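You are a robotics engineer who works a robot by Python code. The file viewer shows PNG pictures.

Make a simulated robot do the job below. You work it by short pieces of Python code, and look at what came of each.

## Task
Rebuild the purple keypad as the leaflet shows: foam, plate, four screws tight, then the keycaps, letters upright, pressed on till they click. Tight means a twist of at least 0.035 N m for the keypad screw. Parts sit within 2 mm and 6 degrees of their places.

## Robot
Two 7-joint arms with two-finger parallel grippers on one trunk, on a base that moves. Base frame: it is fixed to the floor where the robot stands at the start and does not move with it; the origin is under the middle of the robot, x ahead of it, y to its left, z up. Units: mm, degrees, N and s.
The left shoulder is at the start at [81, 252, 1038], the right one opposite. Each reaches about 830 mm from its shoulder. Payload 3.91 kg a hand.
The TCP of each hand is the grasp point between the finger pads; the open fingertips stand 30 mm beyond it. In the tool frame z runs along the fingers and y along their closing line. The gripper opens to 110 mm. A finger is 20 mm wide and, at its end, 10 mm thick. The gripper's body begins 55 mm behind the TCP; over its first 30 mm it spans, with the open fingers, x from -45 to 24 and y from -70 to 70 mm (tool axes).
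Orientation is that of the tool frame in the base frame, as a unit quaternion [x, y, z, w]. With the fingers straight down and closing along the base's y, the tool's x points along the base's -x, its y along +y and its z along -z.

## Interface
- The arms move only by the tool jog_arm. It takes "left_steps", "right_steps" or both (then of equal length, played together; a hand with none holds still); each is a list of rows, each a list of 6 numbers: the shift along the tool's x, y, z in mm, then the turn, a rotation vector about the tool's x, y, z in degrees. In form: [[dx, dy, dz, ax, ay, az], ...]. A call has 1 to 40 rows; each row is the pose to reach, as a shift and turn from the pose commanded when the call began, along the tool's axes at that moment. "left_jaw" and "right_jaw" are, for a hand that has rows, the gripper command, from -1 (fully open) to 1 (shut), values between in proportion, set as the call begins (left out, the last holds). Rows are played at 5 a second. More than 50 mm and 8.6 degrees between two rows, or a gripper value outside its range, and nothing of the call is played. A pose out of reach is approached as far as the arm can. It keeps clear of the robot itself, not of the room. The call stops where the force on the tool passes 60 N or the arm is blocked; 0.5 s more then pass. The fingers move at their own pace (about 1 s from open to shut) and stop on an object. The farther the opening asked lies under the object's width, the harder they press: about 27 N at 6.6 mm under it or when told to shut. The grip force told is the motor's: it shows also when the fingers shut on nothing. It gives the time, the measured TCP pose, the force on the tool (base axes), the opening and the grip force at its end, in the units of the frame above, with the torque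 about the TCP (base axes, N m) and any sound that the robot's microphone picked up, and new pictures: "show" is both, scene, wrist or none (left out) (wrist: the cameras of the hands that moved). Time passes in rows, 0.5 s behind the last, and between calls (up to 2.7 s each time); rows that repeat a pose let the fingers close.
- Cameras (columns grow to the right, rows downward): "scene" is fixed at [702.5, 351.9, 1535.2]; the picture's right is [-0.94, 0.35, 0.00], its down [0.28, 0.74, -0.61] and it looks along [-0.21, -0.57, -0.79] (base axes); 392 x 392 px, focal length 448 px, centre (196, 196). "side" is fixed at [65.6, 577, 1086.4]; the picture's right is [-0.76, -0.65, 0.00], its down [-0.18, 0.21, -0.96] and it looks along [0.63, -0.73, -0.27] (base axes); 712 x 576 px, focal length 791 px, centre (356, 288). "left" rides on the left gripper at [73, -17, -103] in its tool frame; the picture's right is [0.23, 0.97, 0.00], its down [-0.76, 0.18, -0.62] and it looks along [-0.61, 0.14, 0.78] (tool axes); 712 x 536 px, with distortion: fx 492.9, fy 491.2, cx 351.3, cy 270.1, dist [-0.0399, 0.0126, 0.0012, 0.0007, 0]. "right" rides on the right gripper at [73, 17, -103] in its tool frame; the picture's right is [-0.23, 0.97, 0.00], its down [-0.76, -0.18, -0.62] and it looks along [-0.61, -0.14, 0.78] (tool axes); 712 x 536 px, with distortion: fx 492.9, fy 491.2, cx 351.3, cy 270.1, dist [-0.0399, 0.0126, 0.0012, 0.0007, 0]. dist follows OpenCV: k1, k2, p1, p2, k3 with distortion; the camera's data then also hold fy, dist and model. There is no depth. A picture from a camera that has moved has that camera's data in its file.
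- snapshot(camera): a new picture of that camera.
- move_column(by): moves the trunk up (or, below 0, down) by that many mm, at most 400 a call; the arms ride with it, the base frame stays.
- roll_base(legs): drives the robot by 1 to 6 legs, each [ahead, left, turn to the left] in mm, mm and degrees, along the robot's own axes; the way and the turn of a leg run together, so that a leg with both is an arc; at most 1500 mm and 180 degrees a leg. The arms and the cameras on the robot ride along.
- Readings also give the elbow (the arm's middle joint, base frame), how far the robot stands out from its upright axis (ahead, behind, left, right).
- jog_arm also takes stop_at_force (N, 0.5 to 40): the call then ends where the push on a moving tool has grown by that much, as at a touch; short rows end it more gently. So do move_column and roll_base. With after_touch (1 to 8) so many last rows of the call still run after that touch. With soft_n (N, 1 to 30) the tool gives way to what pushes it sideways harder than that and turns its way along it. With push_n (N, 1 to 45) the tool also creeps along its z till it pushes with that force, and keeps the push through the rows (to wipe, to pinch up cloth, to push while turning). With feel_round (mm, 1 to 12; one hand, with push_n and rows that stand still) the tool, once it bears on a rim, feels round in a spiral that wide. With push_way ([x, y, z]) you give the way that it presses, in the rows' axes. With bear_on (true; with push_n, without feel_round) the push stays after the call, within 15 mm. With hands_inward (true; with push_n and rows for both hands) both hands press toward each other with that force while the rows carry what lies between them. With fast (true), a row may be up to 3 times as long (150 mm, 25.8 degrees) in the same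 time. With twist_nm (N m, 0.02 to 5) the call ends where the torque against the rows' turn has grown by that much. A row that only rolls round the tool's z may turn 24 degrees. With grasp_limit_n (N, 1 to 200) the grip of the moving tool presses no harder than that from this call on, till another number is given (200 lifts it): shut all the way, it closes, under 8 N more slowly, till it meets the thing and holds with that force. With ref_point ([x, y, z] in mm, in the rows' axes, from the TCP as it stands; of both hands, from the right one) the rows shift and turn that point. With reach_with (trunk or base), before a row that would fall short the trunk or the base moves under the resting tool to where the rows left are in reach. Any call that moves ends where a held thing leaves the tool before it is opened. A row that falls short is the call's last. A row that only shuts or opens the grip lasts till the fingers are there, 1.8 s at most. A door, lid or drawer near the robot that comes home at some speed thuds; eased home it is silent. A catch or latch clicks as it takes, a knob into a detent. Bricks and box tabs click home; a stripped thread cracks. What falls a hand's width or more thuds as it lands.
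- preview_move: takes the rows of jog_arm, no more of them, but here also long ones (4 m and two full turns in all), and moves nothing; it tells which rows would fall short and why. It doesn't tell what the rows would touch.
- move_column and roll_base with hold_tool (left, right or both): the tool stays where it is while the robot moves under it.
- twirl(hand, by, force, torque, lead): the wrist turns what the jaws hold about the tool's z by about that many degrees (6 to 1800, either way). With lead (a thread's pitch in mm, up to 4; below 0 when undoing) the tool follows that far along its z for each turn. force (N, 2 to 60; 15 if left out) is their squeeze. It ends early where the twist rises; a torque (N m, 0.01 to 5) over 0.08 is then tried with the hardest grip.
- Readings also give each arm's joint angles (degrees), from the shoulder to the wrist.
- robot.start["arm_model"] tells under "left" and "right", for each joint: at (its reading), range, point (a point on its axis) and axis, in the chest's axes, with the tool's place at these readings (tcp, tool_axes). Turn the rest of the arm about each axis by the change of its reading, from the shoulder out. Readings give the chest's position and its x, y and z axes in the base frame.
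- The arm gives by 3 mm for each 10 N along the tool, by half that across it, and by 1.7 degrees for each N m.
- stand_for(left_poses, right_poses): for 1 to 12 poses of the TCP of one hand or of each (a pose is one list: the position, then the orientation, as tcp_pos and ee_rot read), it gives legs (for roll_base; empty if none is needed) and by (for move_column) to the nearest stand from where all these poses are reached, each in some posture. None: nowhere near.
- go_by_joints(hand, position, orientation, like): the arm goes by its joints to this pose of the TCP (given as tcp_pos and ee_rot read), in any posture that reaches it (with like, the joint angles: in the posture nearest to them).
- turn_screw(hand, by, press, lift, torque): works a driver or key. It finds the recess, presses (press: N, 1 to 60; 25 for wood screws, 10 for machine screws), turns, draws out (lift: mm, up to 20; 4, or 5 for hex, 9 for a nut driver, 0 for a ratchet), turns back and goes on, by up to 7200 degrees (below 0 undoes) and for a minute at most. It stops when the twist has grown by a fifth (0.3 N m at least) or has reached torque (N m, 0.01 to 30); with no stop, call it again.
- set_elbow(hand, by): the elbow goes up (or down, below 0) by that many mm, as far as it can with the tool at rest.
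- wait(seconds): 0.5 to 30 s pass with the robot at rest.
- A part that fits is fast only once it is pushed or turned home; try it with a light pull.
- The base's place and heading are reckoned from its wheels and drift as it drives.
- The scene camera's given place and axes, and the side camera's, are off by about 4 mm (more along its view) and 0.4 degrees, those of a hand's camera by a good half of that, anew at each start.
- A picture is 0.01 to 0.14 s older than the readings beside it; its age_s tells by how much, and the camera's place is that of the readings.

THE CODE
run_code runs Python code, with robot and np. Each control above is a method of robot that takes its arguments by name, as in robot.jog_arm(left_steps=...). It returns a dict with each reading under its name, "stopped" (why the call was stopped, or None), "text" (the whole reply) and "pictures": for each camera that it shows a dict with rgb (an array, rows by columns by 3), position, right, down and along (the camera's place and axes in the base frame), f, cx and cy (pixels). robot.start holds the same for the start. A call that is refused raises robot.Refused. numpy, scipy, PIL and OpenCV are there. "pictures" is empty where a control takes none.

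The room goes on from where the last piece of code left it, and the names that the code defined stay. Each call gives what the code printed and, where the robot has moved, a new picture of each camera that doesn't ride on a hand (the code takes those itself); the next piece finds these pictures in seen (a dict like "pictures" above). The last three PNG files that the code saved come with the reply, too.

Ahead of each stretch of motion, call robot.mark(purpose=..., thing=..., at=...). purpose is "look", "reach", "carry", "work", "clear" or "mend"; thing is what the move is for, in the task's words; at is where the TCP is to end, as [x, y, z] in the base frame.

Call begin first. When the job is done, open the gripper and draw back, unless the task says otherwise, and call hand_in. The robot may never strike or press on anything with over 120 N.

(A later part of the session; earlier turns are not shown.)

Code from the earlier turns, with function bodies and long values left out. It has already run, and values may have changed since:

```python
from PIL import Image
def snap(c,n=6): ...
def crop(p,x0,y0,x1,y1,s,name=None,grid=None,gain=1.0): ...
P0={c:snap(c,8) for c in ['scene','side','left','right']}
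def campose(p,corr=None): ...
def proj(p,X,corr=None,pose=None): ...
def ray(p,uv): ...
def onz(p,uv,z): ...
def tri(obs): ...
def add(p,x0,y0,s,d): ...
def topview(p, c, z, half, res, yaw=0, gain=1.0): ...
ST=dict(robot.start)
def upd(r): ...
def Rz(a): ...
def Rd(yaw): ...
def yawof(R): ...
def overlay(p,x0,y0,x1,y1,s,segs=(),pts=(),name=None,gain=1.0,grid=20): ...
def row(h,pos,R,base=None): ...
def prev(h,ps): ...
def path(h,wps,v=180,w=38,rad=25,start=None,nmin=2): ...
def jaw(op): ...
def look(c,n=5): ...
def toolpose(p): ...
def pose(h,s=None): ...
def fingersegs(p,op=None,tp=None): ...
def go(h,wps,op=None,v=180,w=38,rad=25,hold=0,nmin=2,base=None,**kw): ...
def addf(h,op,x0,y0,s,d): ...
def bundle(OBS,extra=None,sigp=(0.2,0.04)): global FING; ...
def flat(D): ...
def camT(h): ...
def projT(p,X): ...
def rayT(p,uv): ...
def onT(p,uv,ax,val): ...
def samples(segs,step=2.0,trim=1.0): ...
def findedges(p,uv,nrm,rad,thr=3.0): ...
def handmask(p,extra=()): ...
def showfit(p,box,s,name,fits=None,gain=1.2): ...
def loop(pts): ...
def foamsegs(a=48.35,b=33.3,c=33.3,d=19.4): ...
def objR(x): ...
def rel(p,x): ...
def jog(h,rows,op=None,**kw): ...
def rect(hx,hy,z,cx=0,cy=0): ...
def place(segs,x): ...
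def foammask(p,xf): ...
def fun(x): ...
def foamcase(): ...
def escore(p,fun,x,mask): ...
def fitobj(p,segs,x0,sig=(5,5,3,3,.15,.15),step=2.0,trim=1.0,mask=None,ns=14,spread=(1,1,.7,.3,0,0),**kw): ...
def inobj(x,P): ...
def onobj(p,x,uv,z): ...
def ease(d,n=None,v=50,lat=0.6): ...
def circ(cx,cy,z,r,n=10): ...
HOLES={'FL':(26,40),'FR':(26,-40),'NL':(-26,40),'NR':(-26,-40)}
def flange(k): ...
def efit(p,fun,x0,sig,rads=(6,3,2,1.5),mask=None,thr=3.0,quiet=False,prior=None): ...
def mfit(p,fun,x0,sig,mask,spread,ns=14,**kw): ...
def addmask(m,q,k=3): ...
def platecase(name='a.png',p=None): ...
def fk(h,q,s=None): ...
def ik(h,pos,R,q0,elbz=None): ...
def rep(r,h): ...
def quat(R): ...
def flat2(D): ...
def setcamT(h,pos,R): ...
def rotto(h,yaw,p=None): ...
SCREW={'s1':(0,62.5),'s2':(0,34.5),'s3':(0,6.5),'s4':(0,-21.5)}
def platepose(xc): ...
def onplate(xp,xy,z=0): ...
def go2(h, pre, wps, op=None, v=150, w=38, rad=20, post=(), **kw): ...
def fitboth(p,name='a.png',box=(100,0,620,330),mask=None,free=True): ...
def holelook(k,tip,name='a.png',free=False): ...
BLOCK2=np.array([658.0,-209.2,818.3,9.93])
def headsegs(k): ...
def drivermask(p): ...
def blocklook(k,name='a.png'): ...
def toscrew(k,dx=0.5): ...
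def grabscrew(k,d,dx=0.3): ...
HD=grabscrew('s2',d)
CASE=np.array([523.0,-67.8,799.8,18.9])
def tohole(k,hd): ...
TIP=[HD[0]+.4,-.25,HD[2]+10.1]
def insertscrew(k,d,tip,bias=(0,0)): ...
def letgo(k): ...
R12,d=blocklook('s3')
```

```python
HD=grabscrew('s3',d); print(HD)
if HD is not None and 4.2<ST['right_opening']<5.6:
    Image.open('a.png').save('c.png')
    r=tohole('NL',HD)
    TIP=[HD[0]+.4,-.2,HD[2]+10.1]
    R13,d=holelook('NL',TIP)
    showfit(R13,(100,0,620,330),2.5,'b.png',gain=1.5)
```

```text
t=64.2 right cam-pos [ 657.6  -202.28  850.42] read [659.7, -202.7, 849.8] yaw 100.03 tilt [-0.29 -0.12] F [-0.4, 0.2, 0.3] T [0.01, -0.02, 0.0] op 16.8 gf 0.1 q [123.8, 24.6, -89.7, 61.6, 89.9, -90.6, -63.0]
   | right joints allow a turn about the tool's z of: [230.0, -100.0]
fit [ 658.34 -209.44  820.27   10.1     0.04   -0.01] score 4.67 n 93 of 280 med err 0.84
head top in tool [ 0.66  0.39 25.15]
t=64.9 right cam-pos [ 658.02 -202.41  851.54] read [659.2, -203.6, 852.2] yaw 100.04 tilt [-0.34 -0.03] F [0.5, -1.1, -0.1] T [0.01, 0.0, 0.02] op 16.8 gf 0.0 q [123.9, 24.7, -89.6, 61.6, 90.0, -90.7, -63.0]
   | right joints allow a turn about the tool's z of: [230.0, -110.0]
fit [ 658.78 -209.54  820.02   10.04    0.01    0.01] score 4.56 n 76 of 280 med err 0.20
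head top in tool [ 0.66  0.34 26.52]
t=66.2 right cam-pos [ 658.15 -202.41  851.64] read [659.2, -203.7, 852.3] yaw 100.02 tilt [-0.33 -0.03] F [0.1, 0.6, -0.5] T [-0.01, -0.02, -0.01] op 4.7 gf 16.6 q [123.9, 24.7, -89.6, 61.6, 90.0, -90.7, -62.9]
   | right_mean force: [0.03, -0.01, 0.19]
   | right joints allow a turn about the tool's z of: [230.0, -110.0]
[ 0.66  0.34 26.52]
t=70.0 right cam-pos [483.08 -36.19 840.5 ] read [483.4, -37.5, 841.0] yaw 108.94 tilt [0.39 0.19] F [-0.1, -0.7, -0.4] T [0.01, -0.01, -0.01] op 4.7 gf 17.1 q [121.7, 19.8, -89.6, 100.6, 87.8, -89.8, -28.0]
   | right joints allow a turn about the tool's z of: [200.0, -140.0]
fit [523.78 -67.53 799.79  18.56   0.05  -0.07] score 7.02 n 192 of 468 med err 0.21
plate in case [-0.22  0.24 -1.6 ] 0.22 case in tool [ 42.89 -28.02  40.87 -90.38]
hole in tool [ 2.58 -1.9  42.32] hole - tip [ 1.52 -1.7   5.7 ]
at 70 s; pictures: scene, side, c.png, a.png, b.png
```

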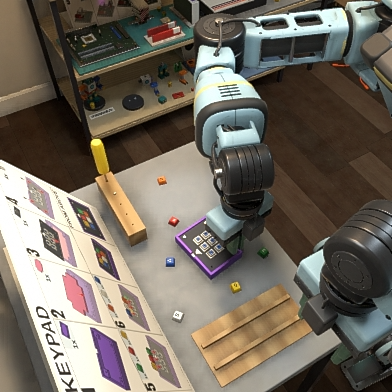

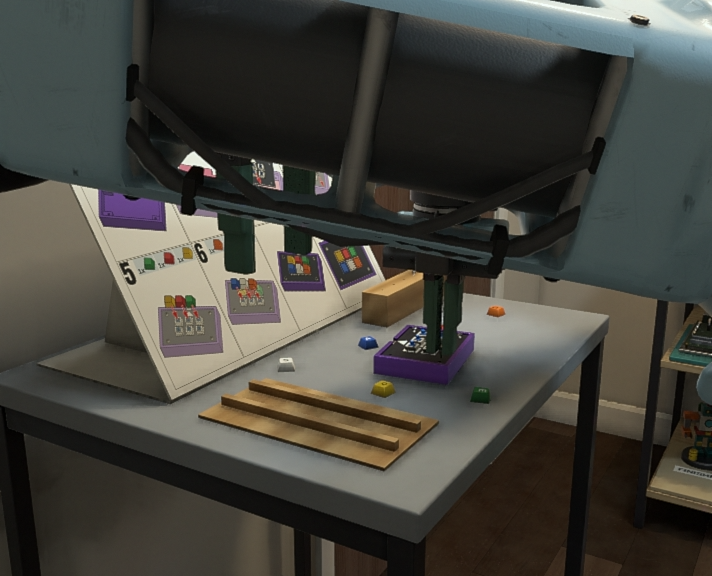

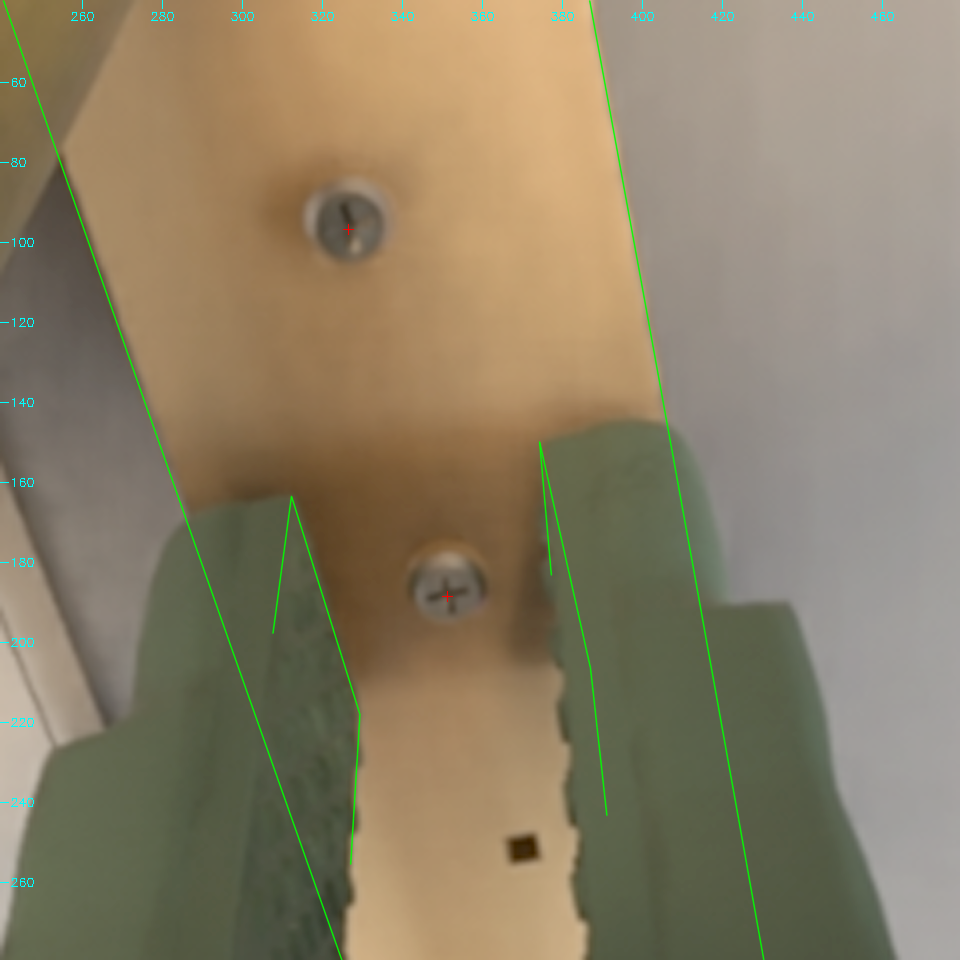

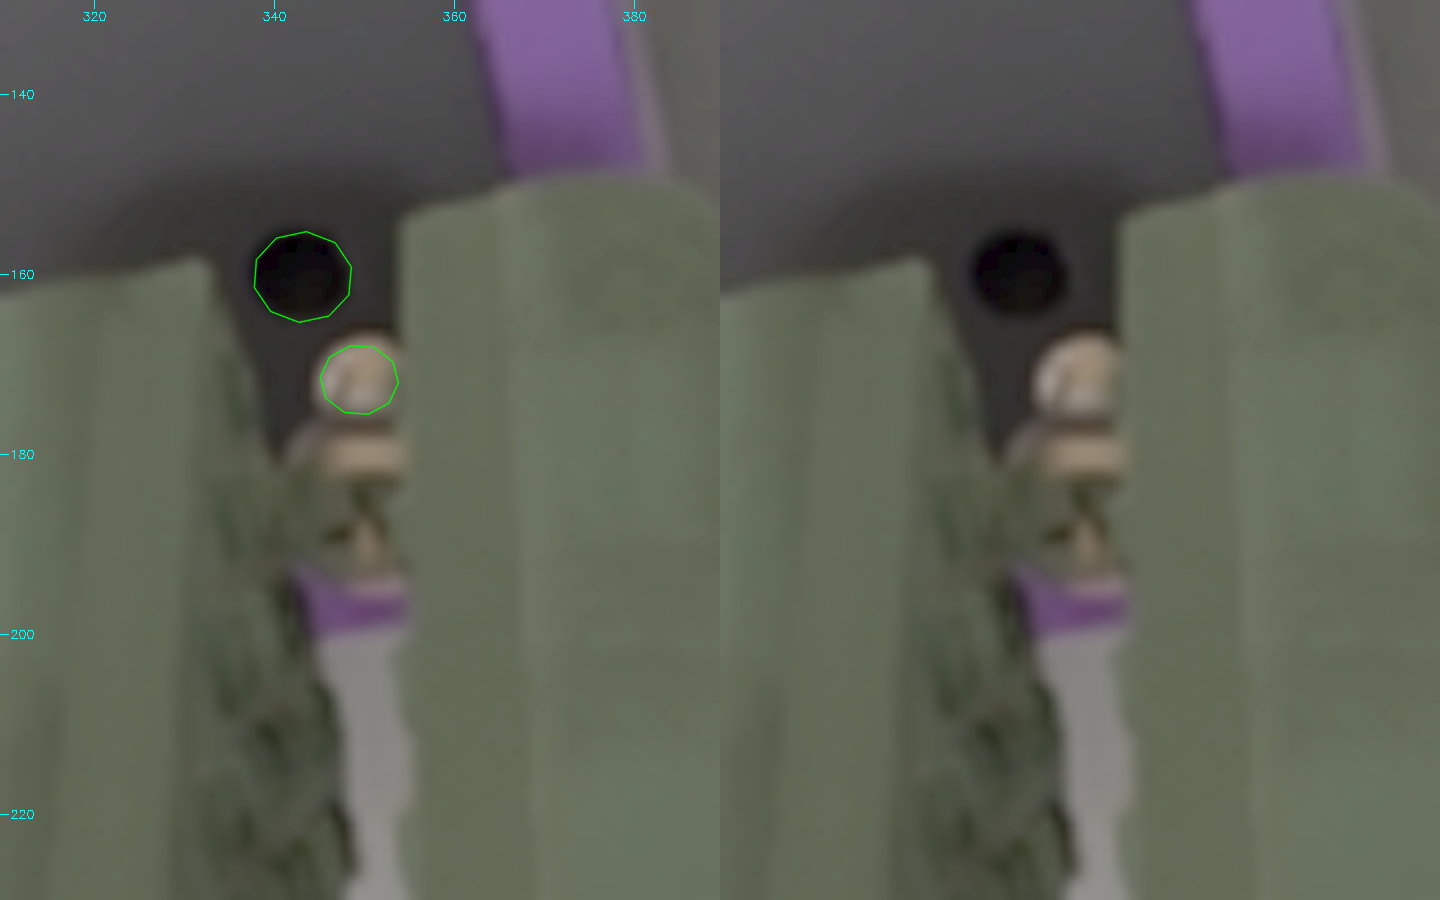

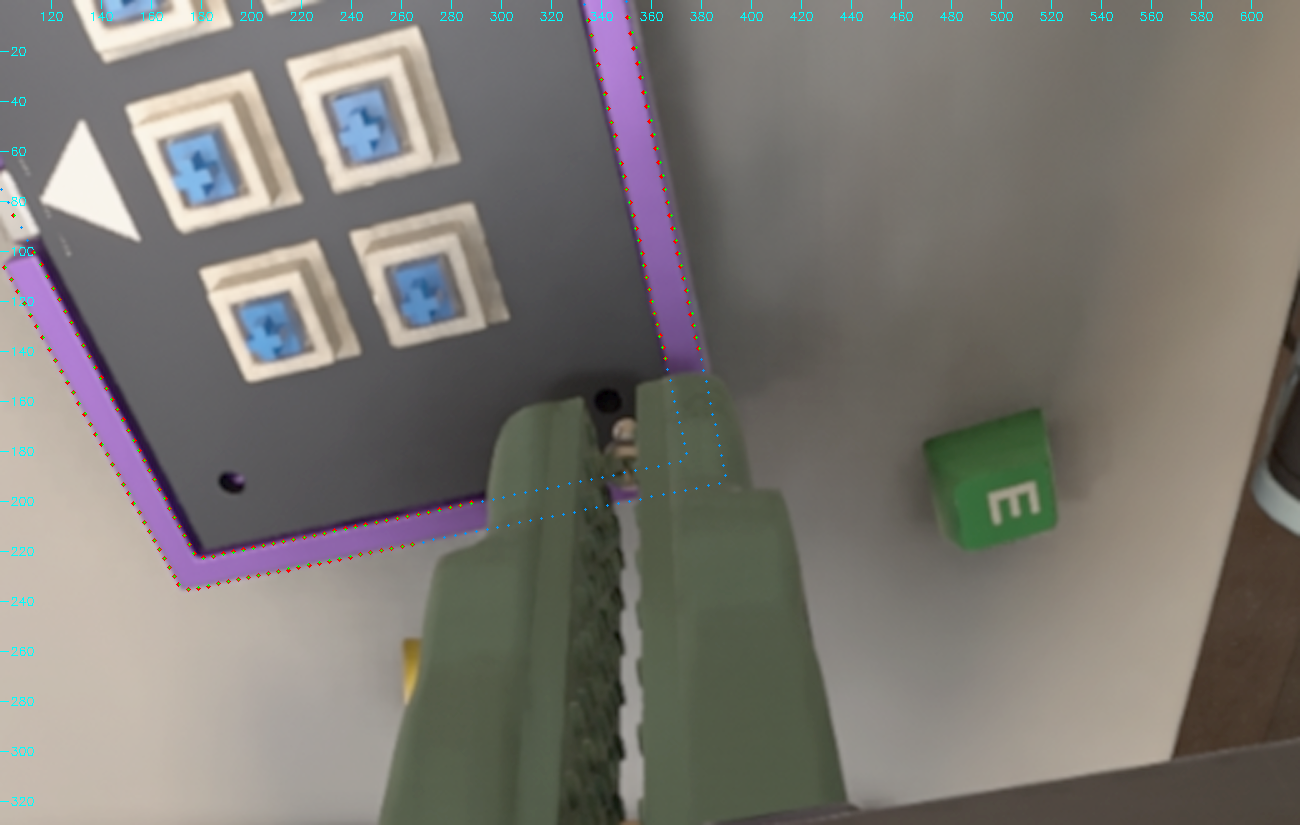

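```python
TIP=np.array(TIP)+[.2,.15,0]; d=d-[.2,.15,0]
d=insertscrew('NL',d,TIP,(.05,-.05))
```

```text
t=71.1 right cam-pos [485.97 -37.33 836.19] read [487.4, -38.6, 836.8] yaw 108.93 tilt [0.43 0.11] F [0.7, 0.4, -0.7] T [0.01, 0.01, -0.05] op 4.7 gf 16.2 q [121.2, 19.8, -89.8, 100.0, 87.4, -89.5, -28.6]
   | right joints allow a turn about the tool's z of: [200.0, -140.0]
fit [523.29 -67.52 799.82  18.61   0.03  -0.05] score 6.99 n 183 of 468 med err 0.20
plate in case [-0.22  0.24 -1.6 ] 0.22 case in tool [ 40.64 -25.23  36.59 -90.32]
hole in tool [ 0.35  0.93 37.97] hole - tip [-0.91  0.98  1.36]
t=73.8 right cam-pos [484.35 -37.94 831.94] read [484.4, -38.4, 832.8] yaw 108.97 tilt [0.39 0.22] F [0.6, 0.3, -0.5] T [0.01, 0.01, 0.01] op 4.7 gf 16.7 q [120.8, 19.9, -90.0, 100.3, 86.9, -89.2, -28.4]
   | right joints allow a turn about the tool's z of: [200.0, -140.0]
   | stopped in row 10 (right hand): the force on the tool changed by as much as was asked; the commanded pose now lies on the row's line, as far along as the tool got
fit [523.17 -68.26 800.13  18.58   0.05  -0.06] score 6.98 n 182 of 468 med err 0.18
plate in case [-0.22  0.24 -1.6 ] 0.22 case in tool [ 41.34 -26.62  31.95 -90.39]
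hole in tool [ 1.02 -0.51 33.41] hole - tip [-0.24 -0.46 -3.21]
at 74 s; pictures: scene, side, b.png, a.png
```

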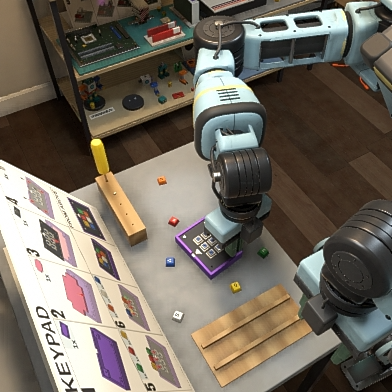

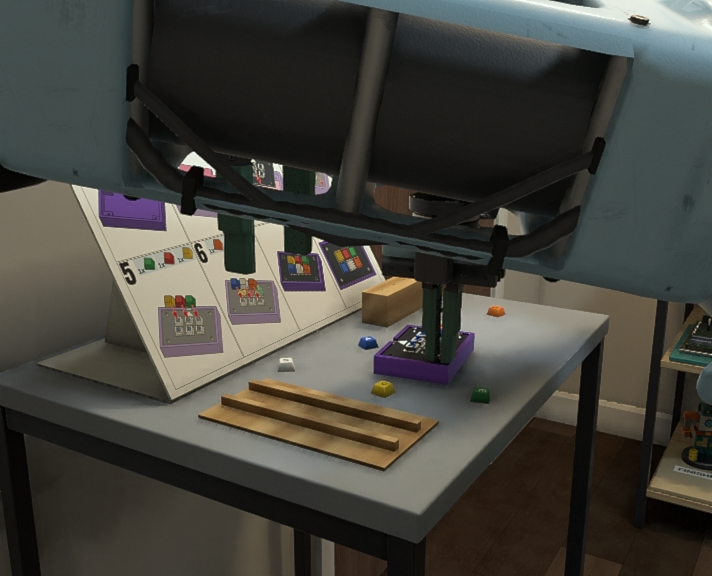

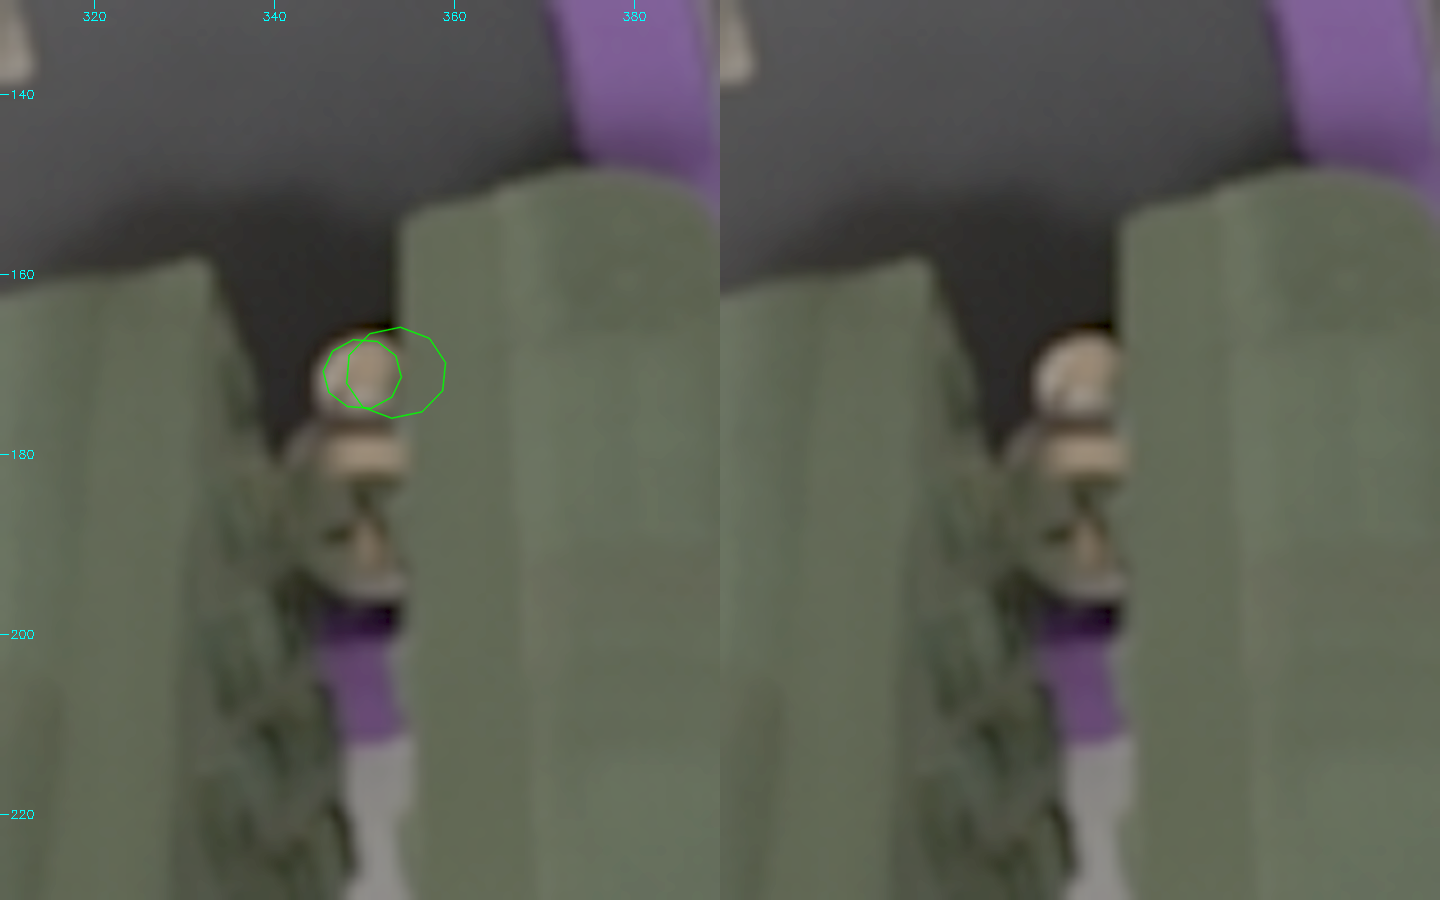

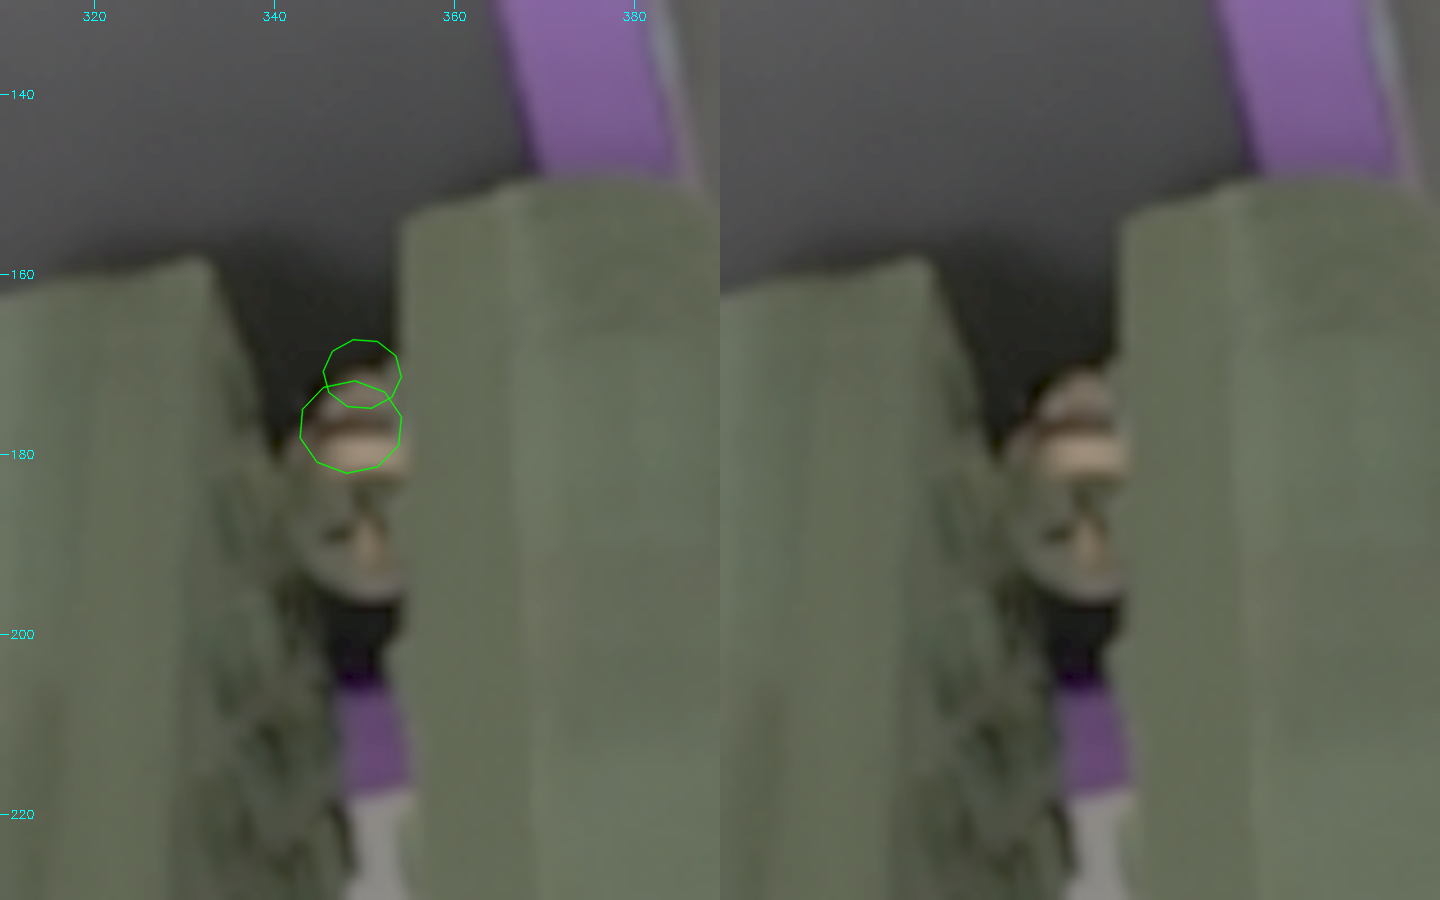

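```python
letgo('NL')
```

```text
t=74.4 right cam-pos [484.34 -37.93 831.95] read [484.4, -38.4, 832.8] yaw 108.96 tilt [0.38 0.23] F [-0.6, -0.4, 0.4] T [0.02, 0.01, 0.03] op 13.9 gf 0.1 q [120.8, 19.9, -90.0, 100.3, 86.9, -89.2, -28.4]
   | right_mean force: [0.04, -0.09, 0.42]
   | right joints allow a turn about the tool's z of: [200.0, -140.0]
fit [523.2  -68.26 800.09  18.61   0.07  -0.1 ] score 6.73 n 186 of 468 med err 0.17
plate in case [-0.22  0.24 -1.6 ] 0.22 case in tool [ 41.36 -26.65  32.   -90.35]
at 74 s; pictures: scene, side, c.png
```

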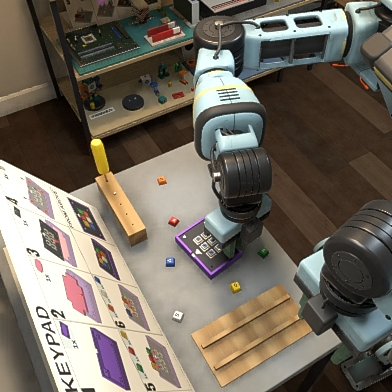

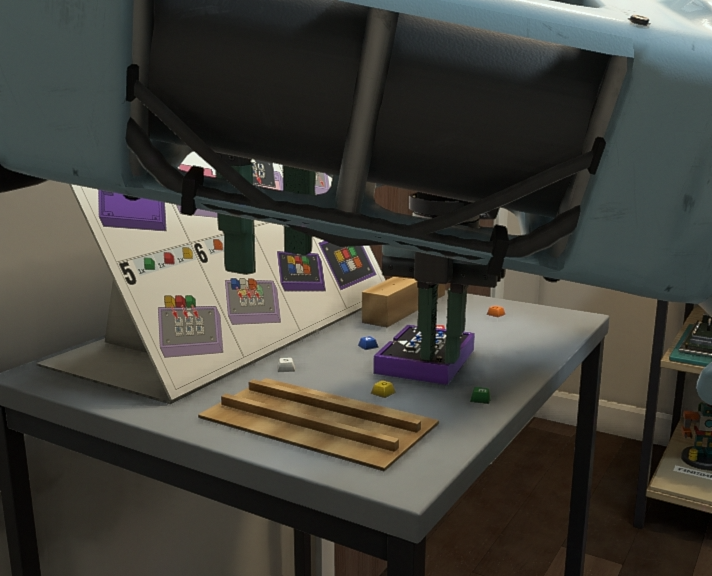

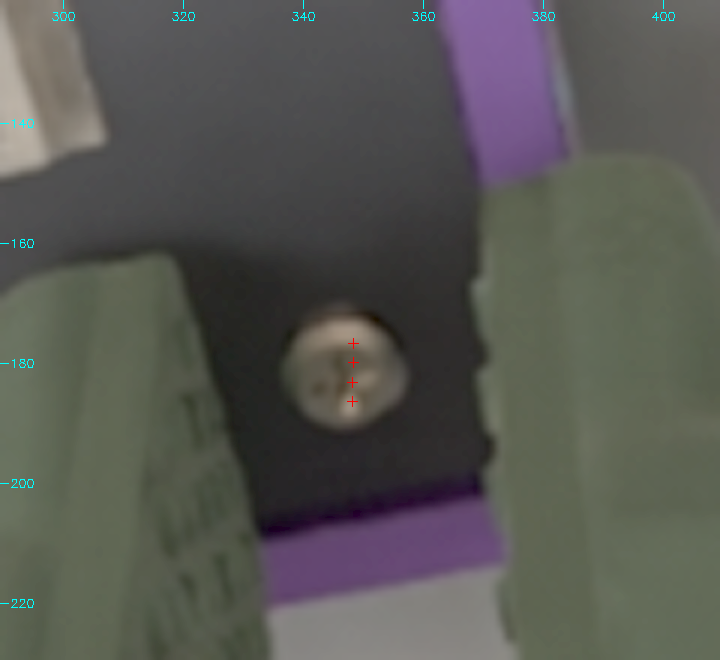

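```python
s=onplate(BLOCK2,SCREW['s4'],5)-Rd(91)[:,0]*6.5; t,R=pose('right')
robot.mark(purpose='reach',thing='screw',at=[s[0],s[1],850])
r=go2('right',[2],[(t[0],t[1],872,yawof(R)),(s[0],s[1]+3,888,91),(s[0],s[1],866,91)],op=16,v=140,rad=14,post=[1.5])
R14,d=blocklook('s4')
t,R=toolpose(R14); print('driver top in tool',R.T@(onplate(BLOCK2,(1.9,-58.4),117.2)-t))
crop(R14,0,0,712,400,1.6,'b.png')
```

```text
t=77.7 right cam-pos [ 660.81 -223.83  864.68] read [663.1, -223.5, 866.6] yaw 91.23 tilt [-0.01 -0.32] F [-0.2, 0.6, 0.3] T [0.0, -0.03, 0.01] op 16.6 gf 0.0 q [124.3, 26.2, -88.4, 60.6, 89.4, -92.2, -56.7]
   | right joints allow a turn about the tool's z of: [230.0, -110.0]
fit [ 657.81 -210.02  818.65    9.9    -0.      0.01] score 5.02 n 85 of 240 med err 0.24
head top in tool [ 7.14 -0.55 41.08]
driver top in tool [ 43.15  -8.2  -70.58]
at 78 s; pictures: scene, side, a.png, b.png
```

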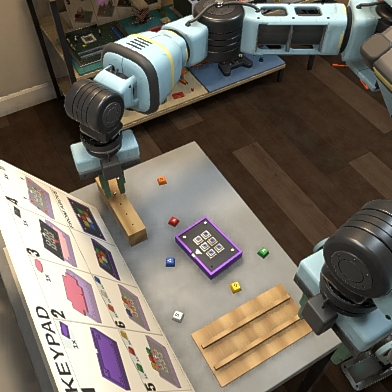

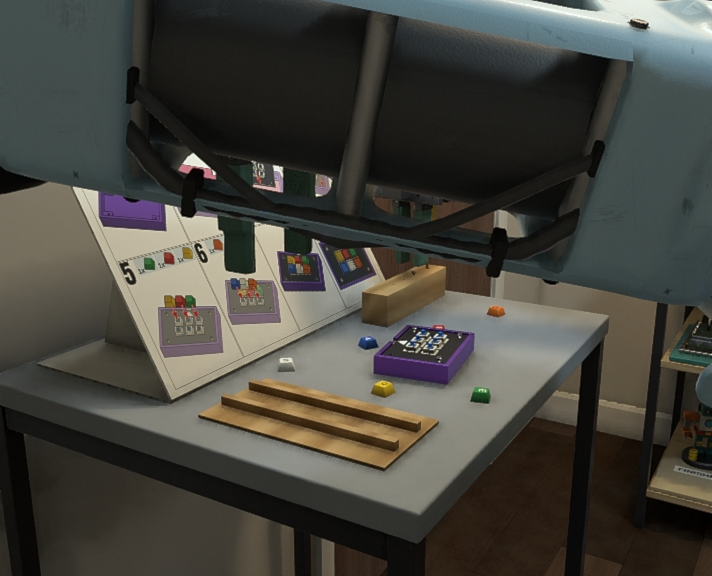

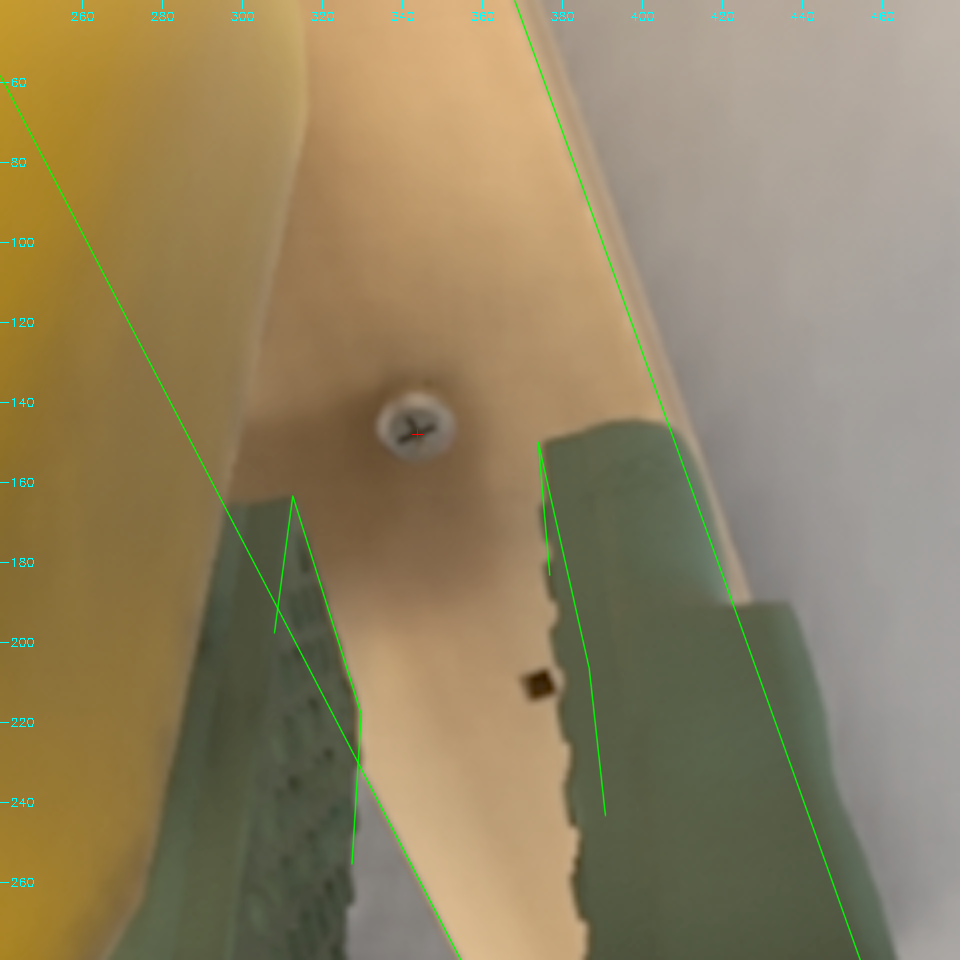

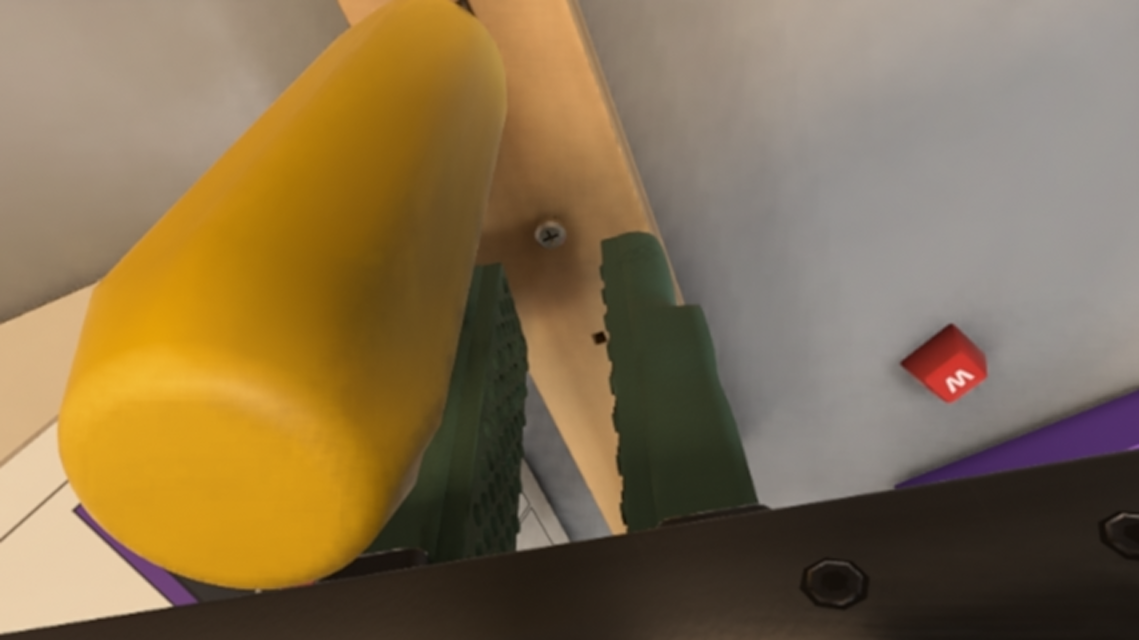

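```python
HD=grabscrew('s4',d,dx=5.5); print(HD)
if HD is not None and 4.2<ST['right_opening']<5.6:
    Image.open('a.png').save('c.png')
    CASE=np.array([523.2,-67.9,799.9,18.65])
    r=tohole('FL',HD)
    TIP=[HD[0]+.5,-.15,HD[2]+10.1]
    R15,d=holelook('FL',TIP)
    showfit(R15,(100,0,620,330),2.5,'b.png',gain=1.5)
```

```text
t=79.0 right cam-pos [ 662.71 -223.86  851.27] read [664.6, -225.3, 851.0] yaw 91.25 tilt [ 0.   -0.34] F [-0.2, -0.6, -0.8] T [0.04, -0.01, 0.02] op 16.6 gf 0.1 q [122.9, 26.2, -88.4, 60.4, 88.5, -90.9, -57.0]
   | right joints allow a turn about the tool's z of: [230.0, -110.0]
fit [ 658.93 -207.64  818.56    9.71   -0.01    0.01] score 4.89 n 67 of 240 med err 0.25
head top in tool [ 4.8   0.27 27.73]
t=79.9 right cam-pos [ 661.3  -223.59  849.4 ] read [664.4, -225.5, 850.7] yaw 91.32 tilt [-0.01 -0.31] F [-1.0, -2.3, 2.0] T [-0.02, 0.06, -0.01] op 16.7 gf 0.1 q [122.7, 26.1, -88.4, 60.1, 88.4, -90.9, -57.1]
   | right joints allow a turn about the tool's z of: [230.0, -110.0]
fit [ 657.33 -207.63  817.93    9.8    -0.02    0.03] score 5.14 n 68 of 240 med err 0.69
head top in tool [ 5.08  0.42 26.5 ]
t=81.0 right cam-pos [ 663.35 -223.93  848.88] read [663.3, -224.3, 849.8] yaw 91.35 tilt [ 0.04 -0.34] F [0.7, 0.3, 3.6] T [0.0, 0.0, -0.01] op 4.7 gf 16.2 q [122.7, 26.1, -88.4, 60.3, 88.4, -90.8, -57.0]
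   | right_mean force: [0.09, -0.67, 2.55]
   | right joints allow a turn about the tool's z of: [230.0, -110.0]
[ 5.08  0.42 26.5 ]
t=84.7 right cam-pos [534.76 -16.75 842.96] read [534.6, -17.1, 843.6] yaw 108.69 tilt [-0.03  0.2 ] F [-0.9, 1.7, 1.2] T [0.0, 0.01, 0.01] op 4.8 gf 16.6 q [121.3, 13.5, -88.2, 85.5, 87.7, -90.9, -36.6]
   | right joints allow a turn about the tool's z of: [210.0, -130.0]
fit [524.36 -67.73 799.36  18.86   0.02   0.01] score 5.45 n 168 of 468 med err 0.14
plate in case [-0.22  0.24 -1.6 ] 0.22 case in tool [ 45.11  26.22  43.43 -89.83]
hole in tool [ 4.7   0.71 45.18] hole - tip [-0.88  0.86  8.58]
at 85 s; pictures: scene, side, c.png, a.png, b.png
```

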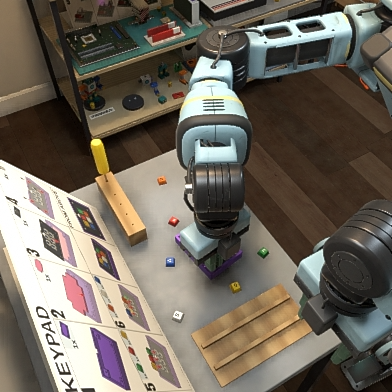

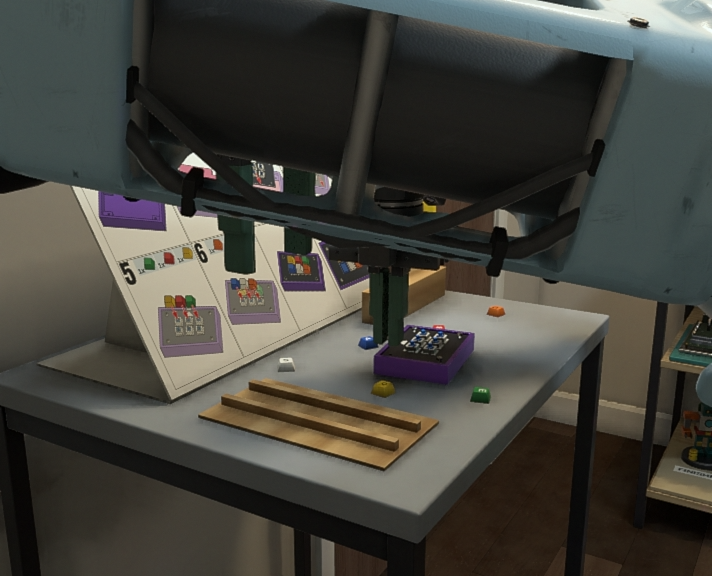

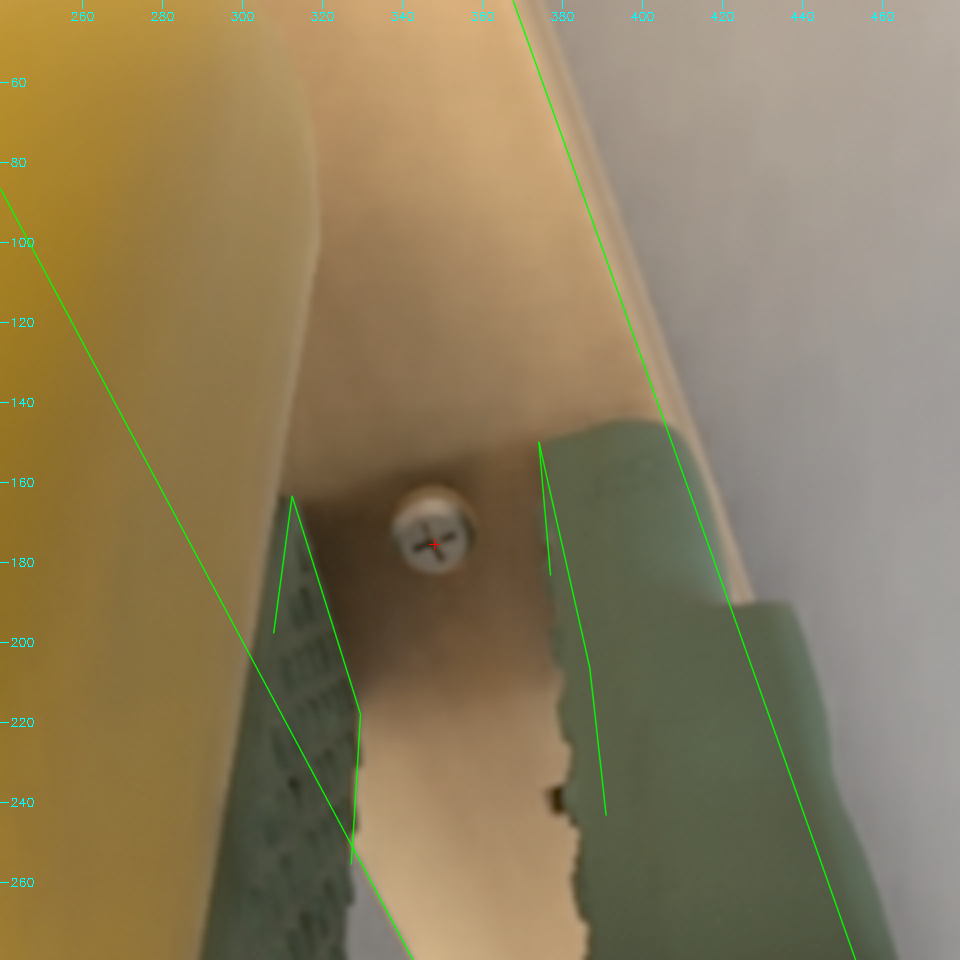

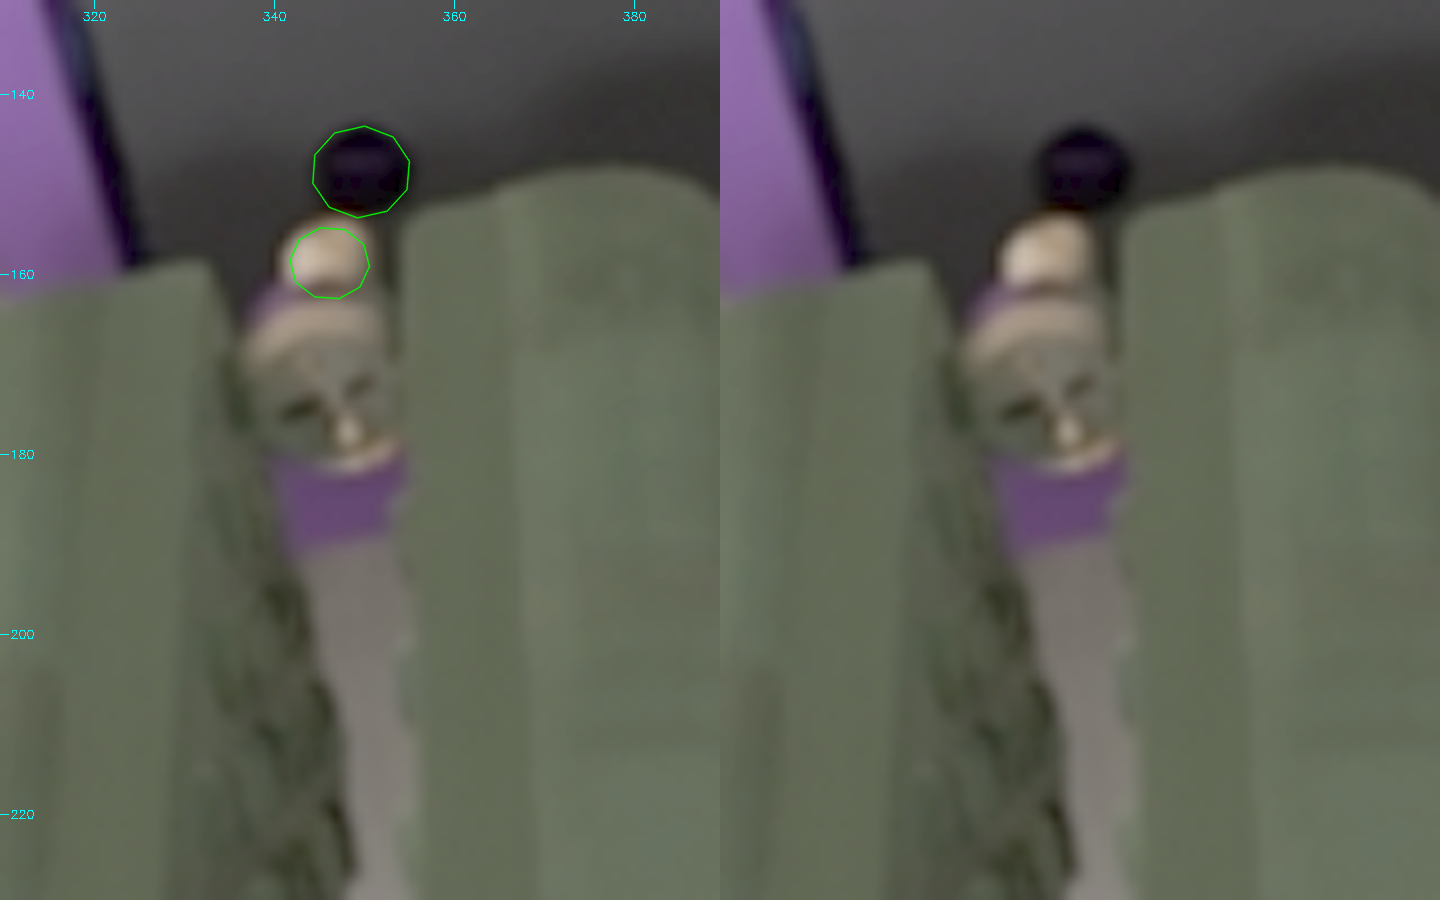

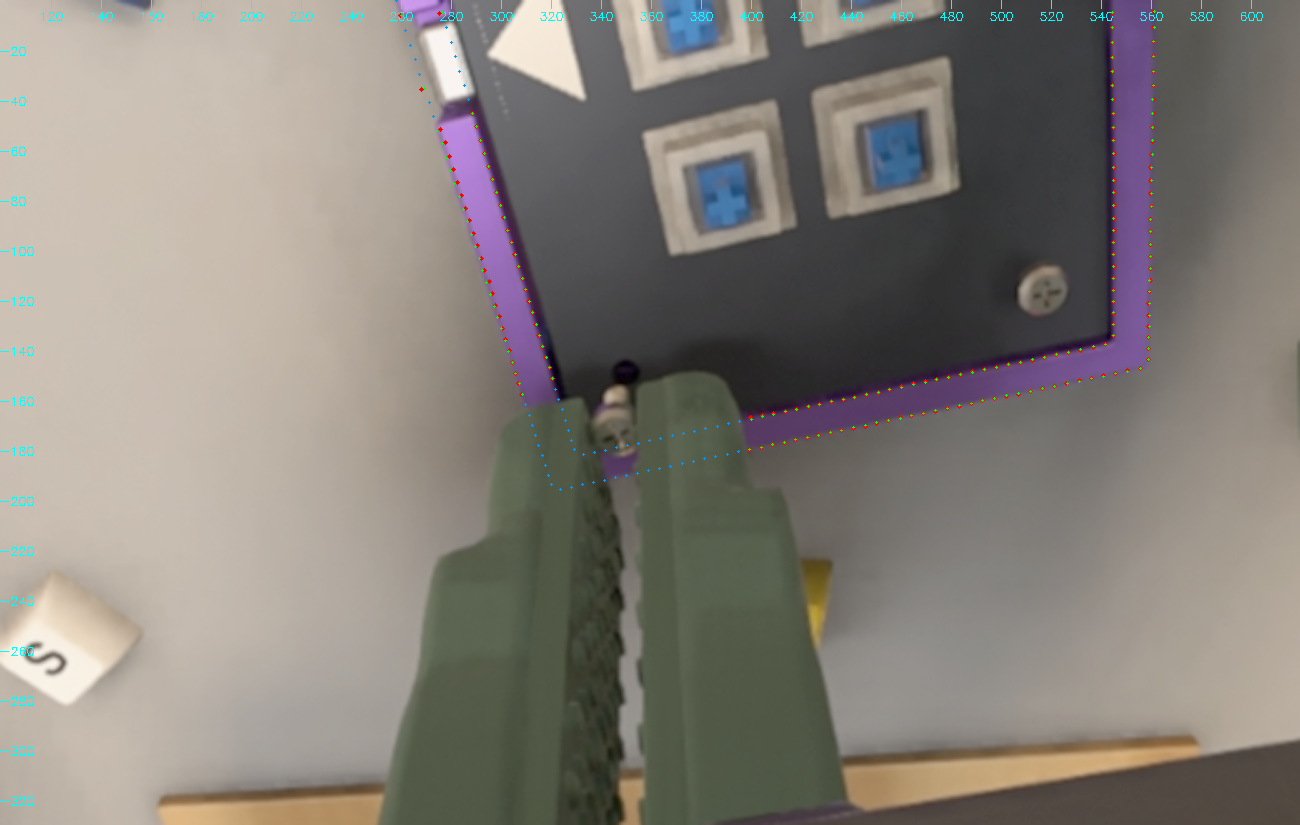

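```python
S=look('side',10); t,R=toolpose(R15)
a=overlay(S,365,320,415,370,14,fingersegs(R15),[t+R@np.array(TIP)],gain=1.6,grid=10); b=crop(S,365,320,415,370,14,gain=1.6)
Image.fromarray(np.hstack([a,b])).save('a.png')
C2=look('scene',10)
Image.fromarray(np.hstack([crop(P0['scene'],80,130,160,250,8),crop(C2,80,130,160,250,8)])).save('b.png')
```

```text
at 85 s; pictures: a.png, b.png
```

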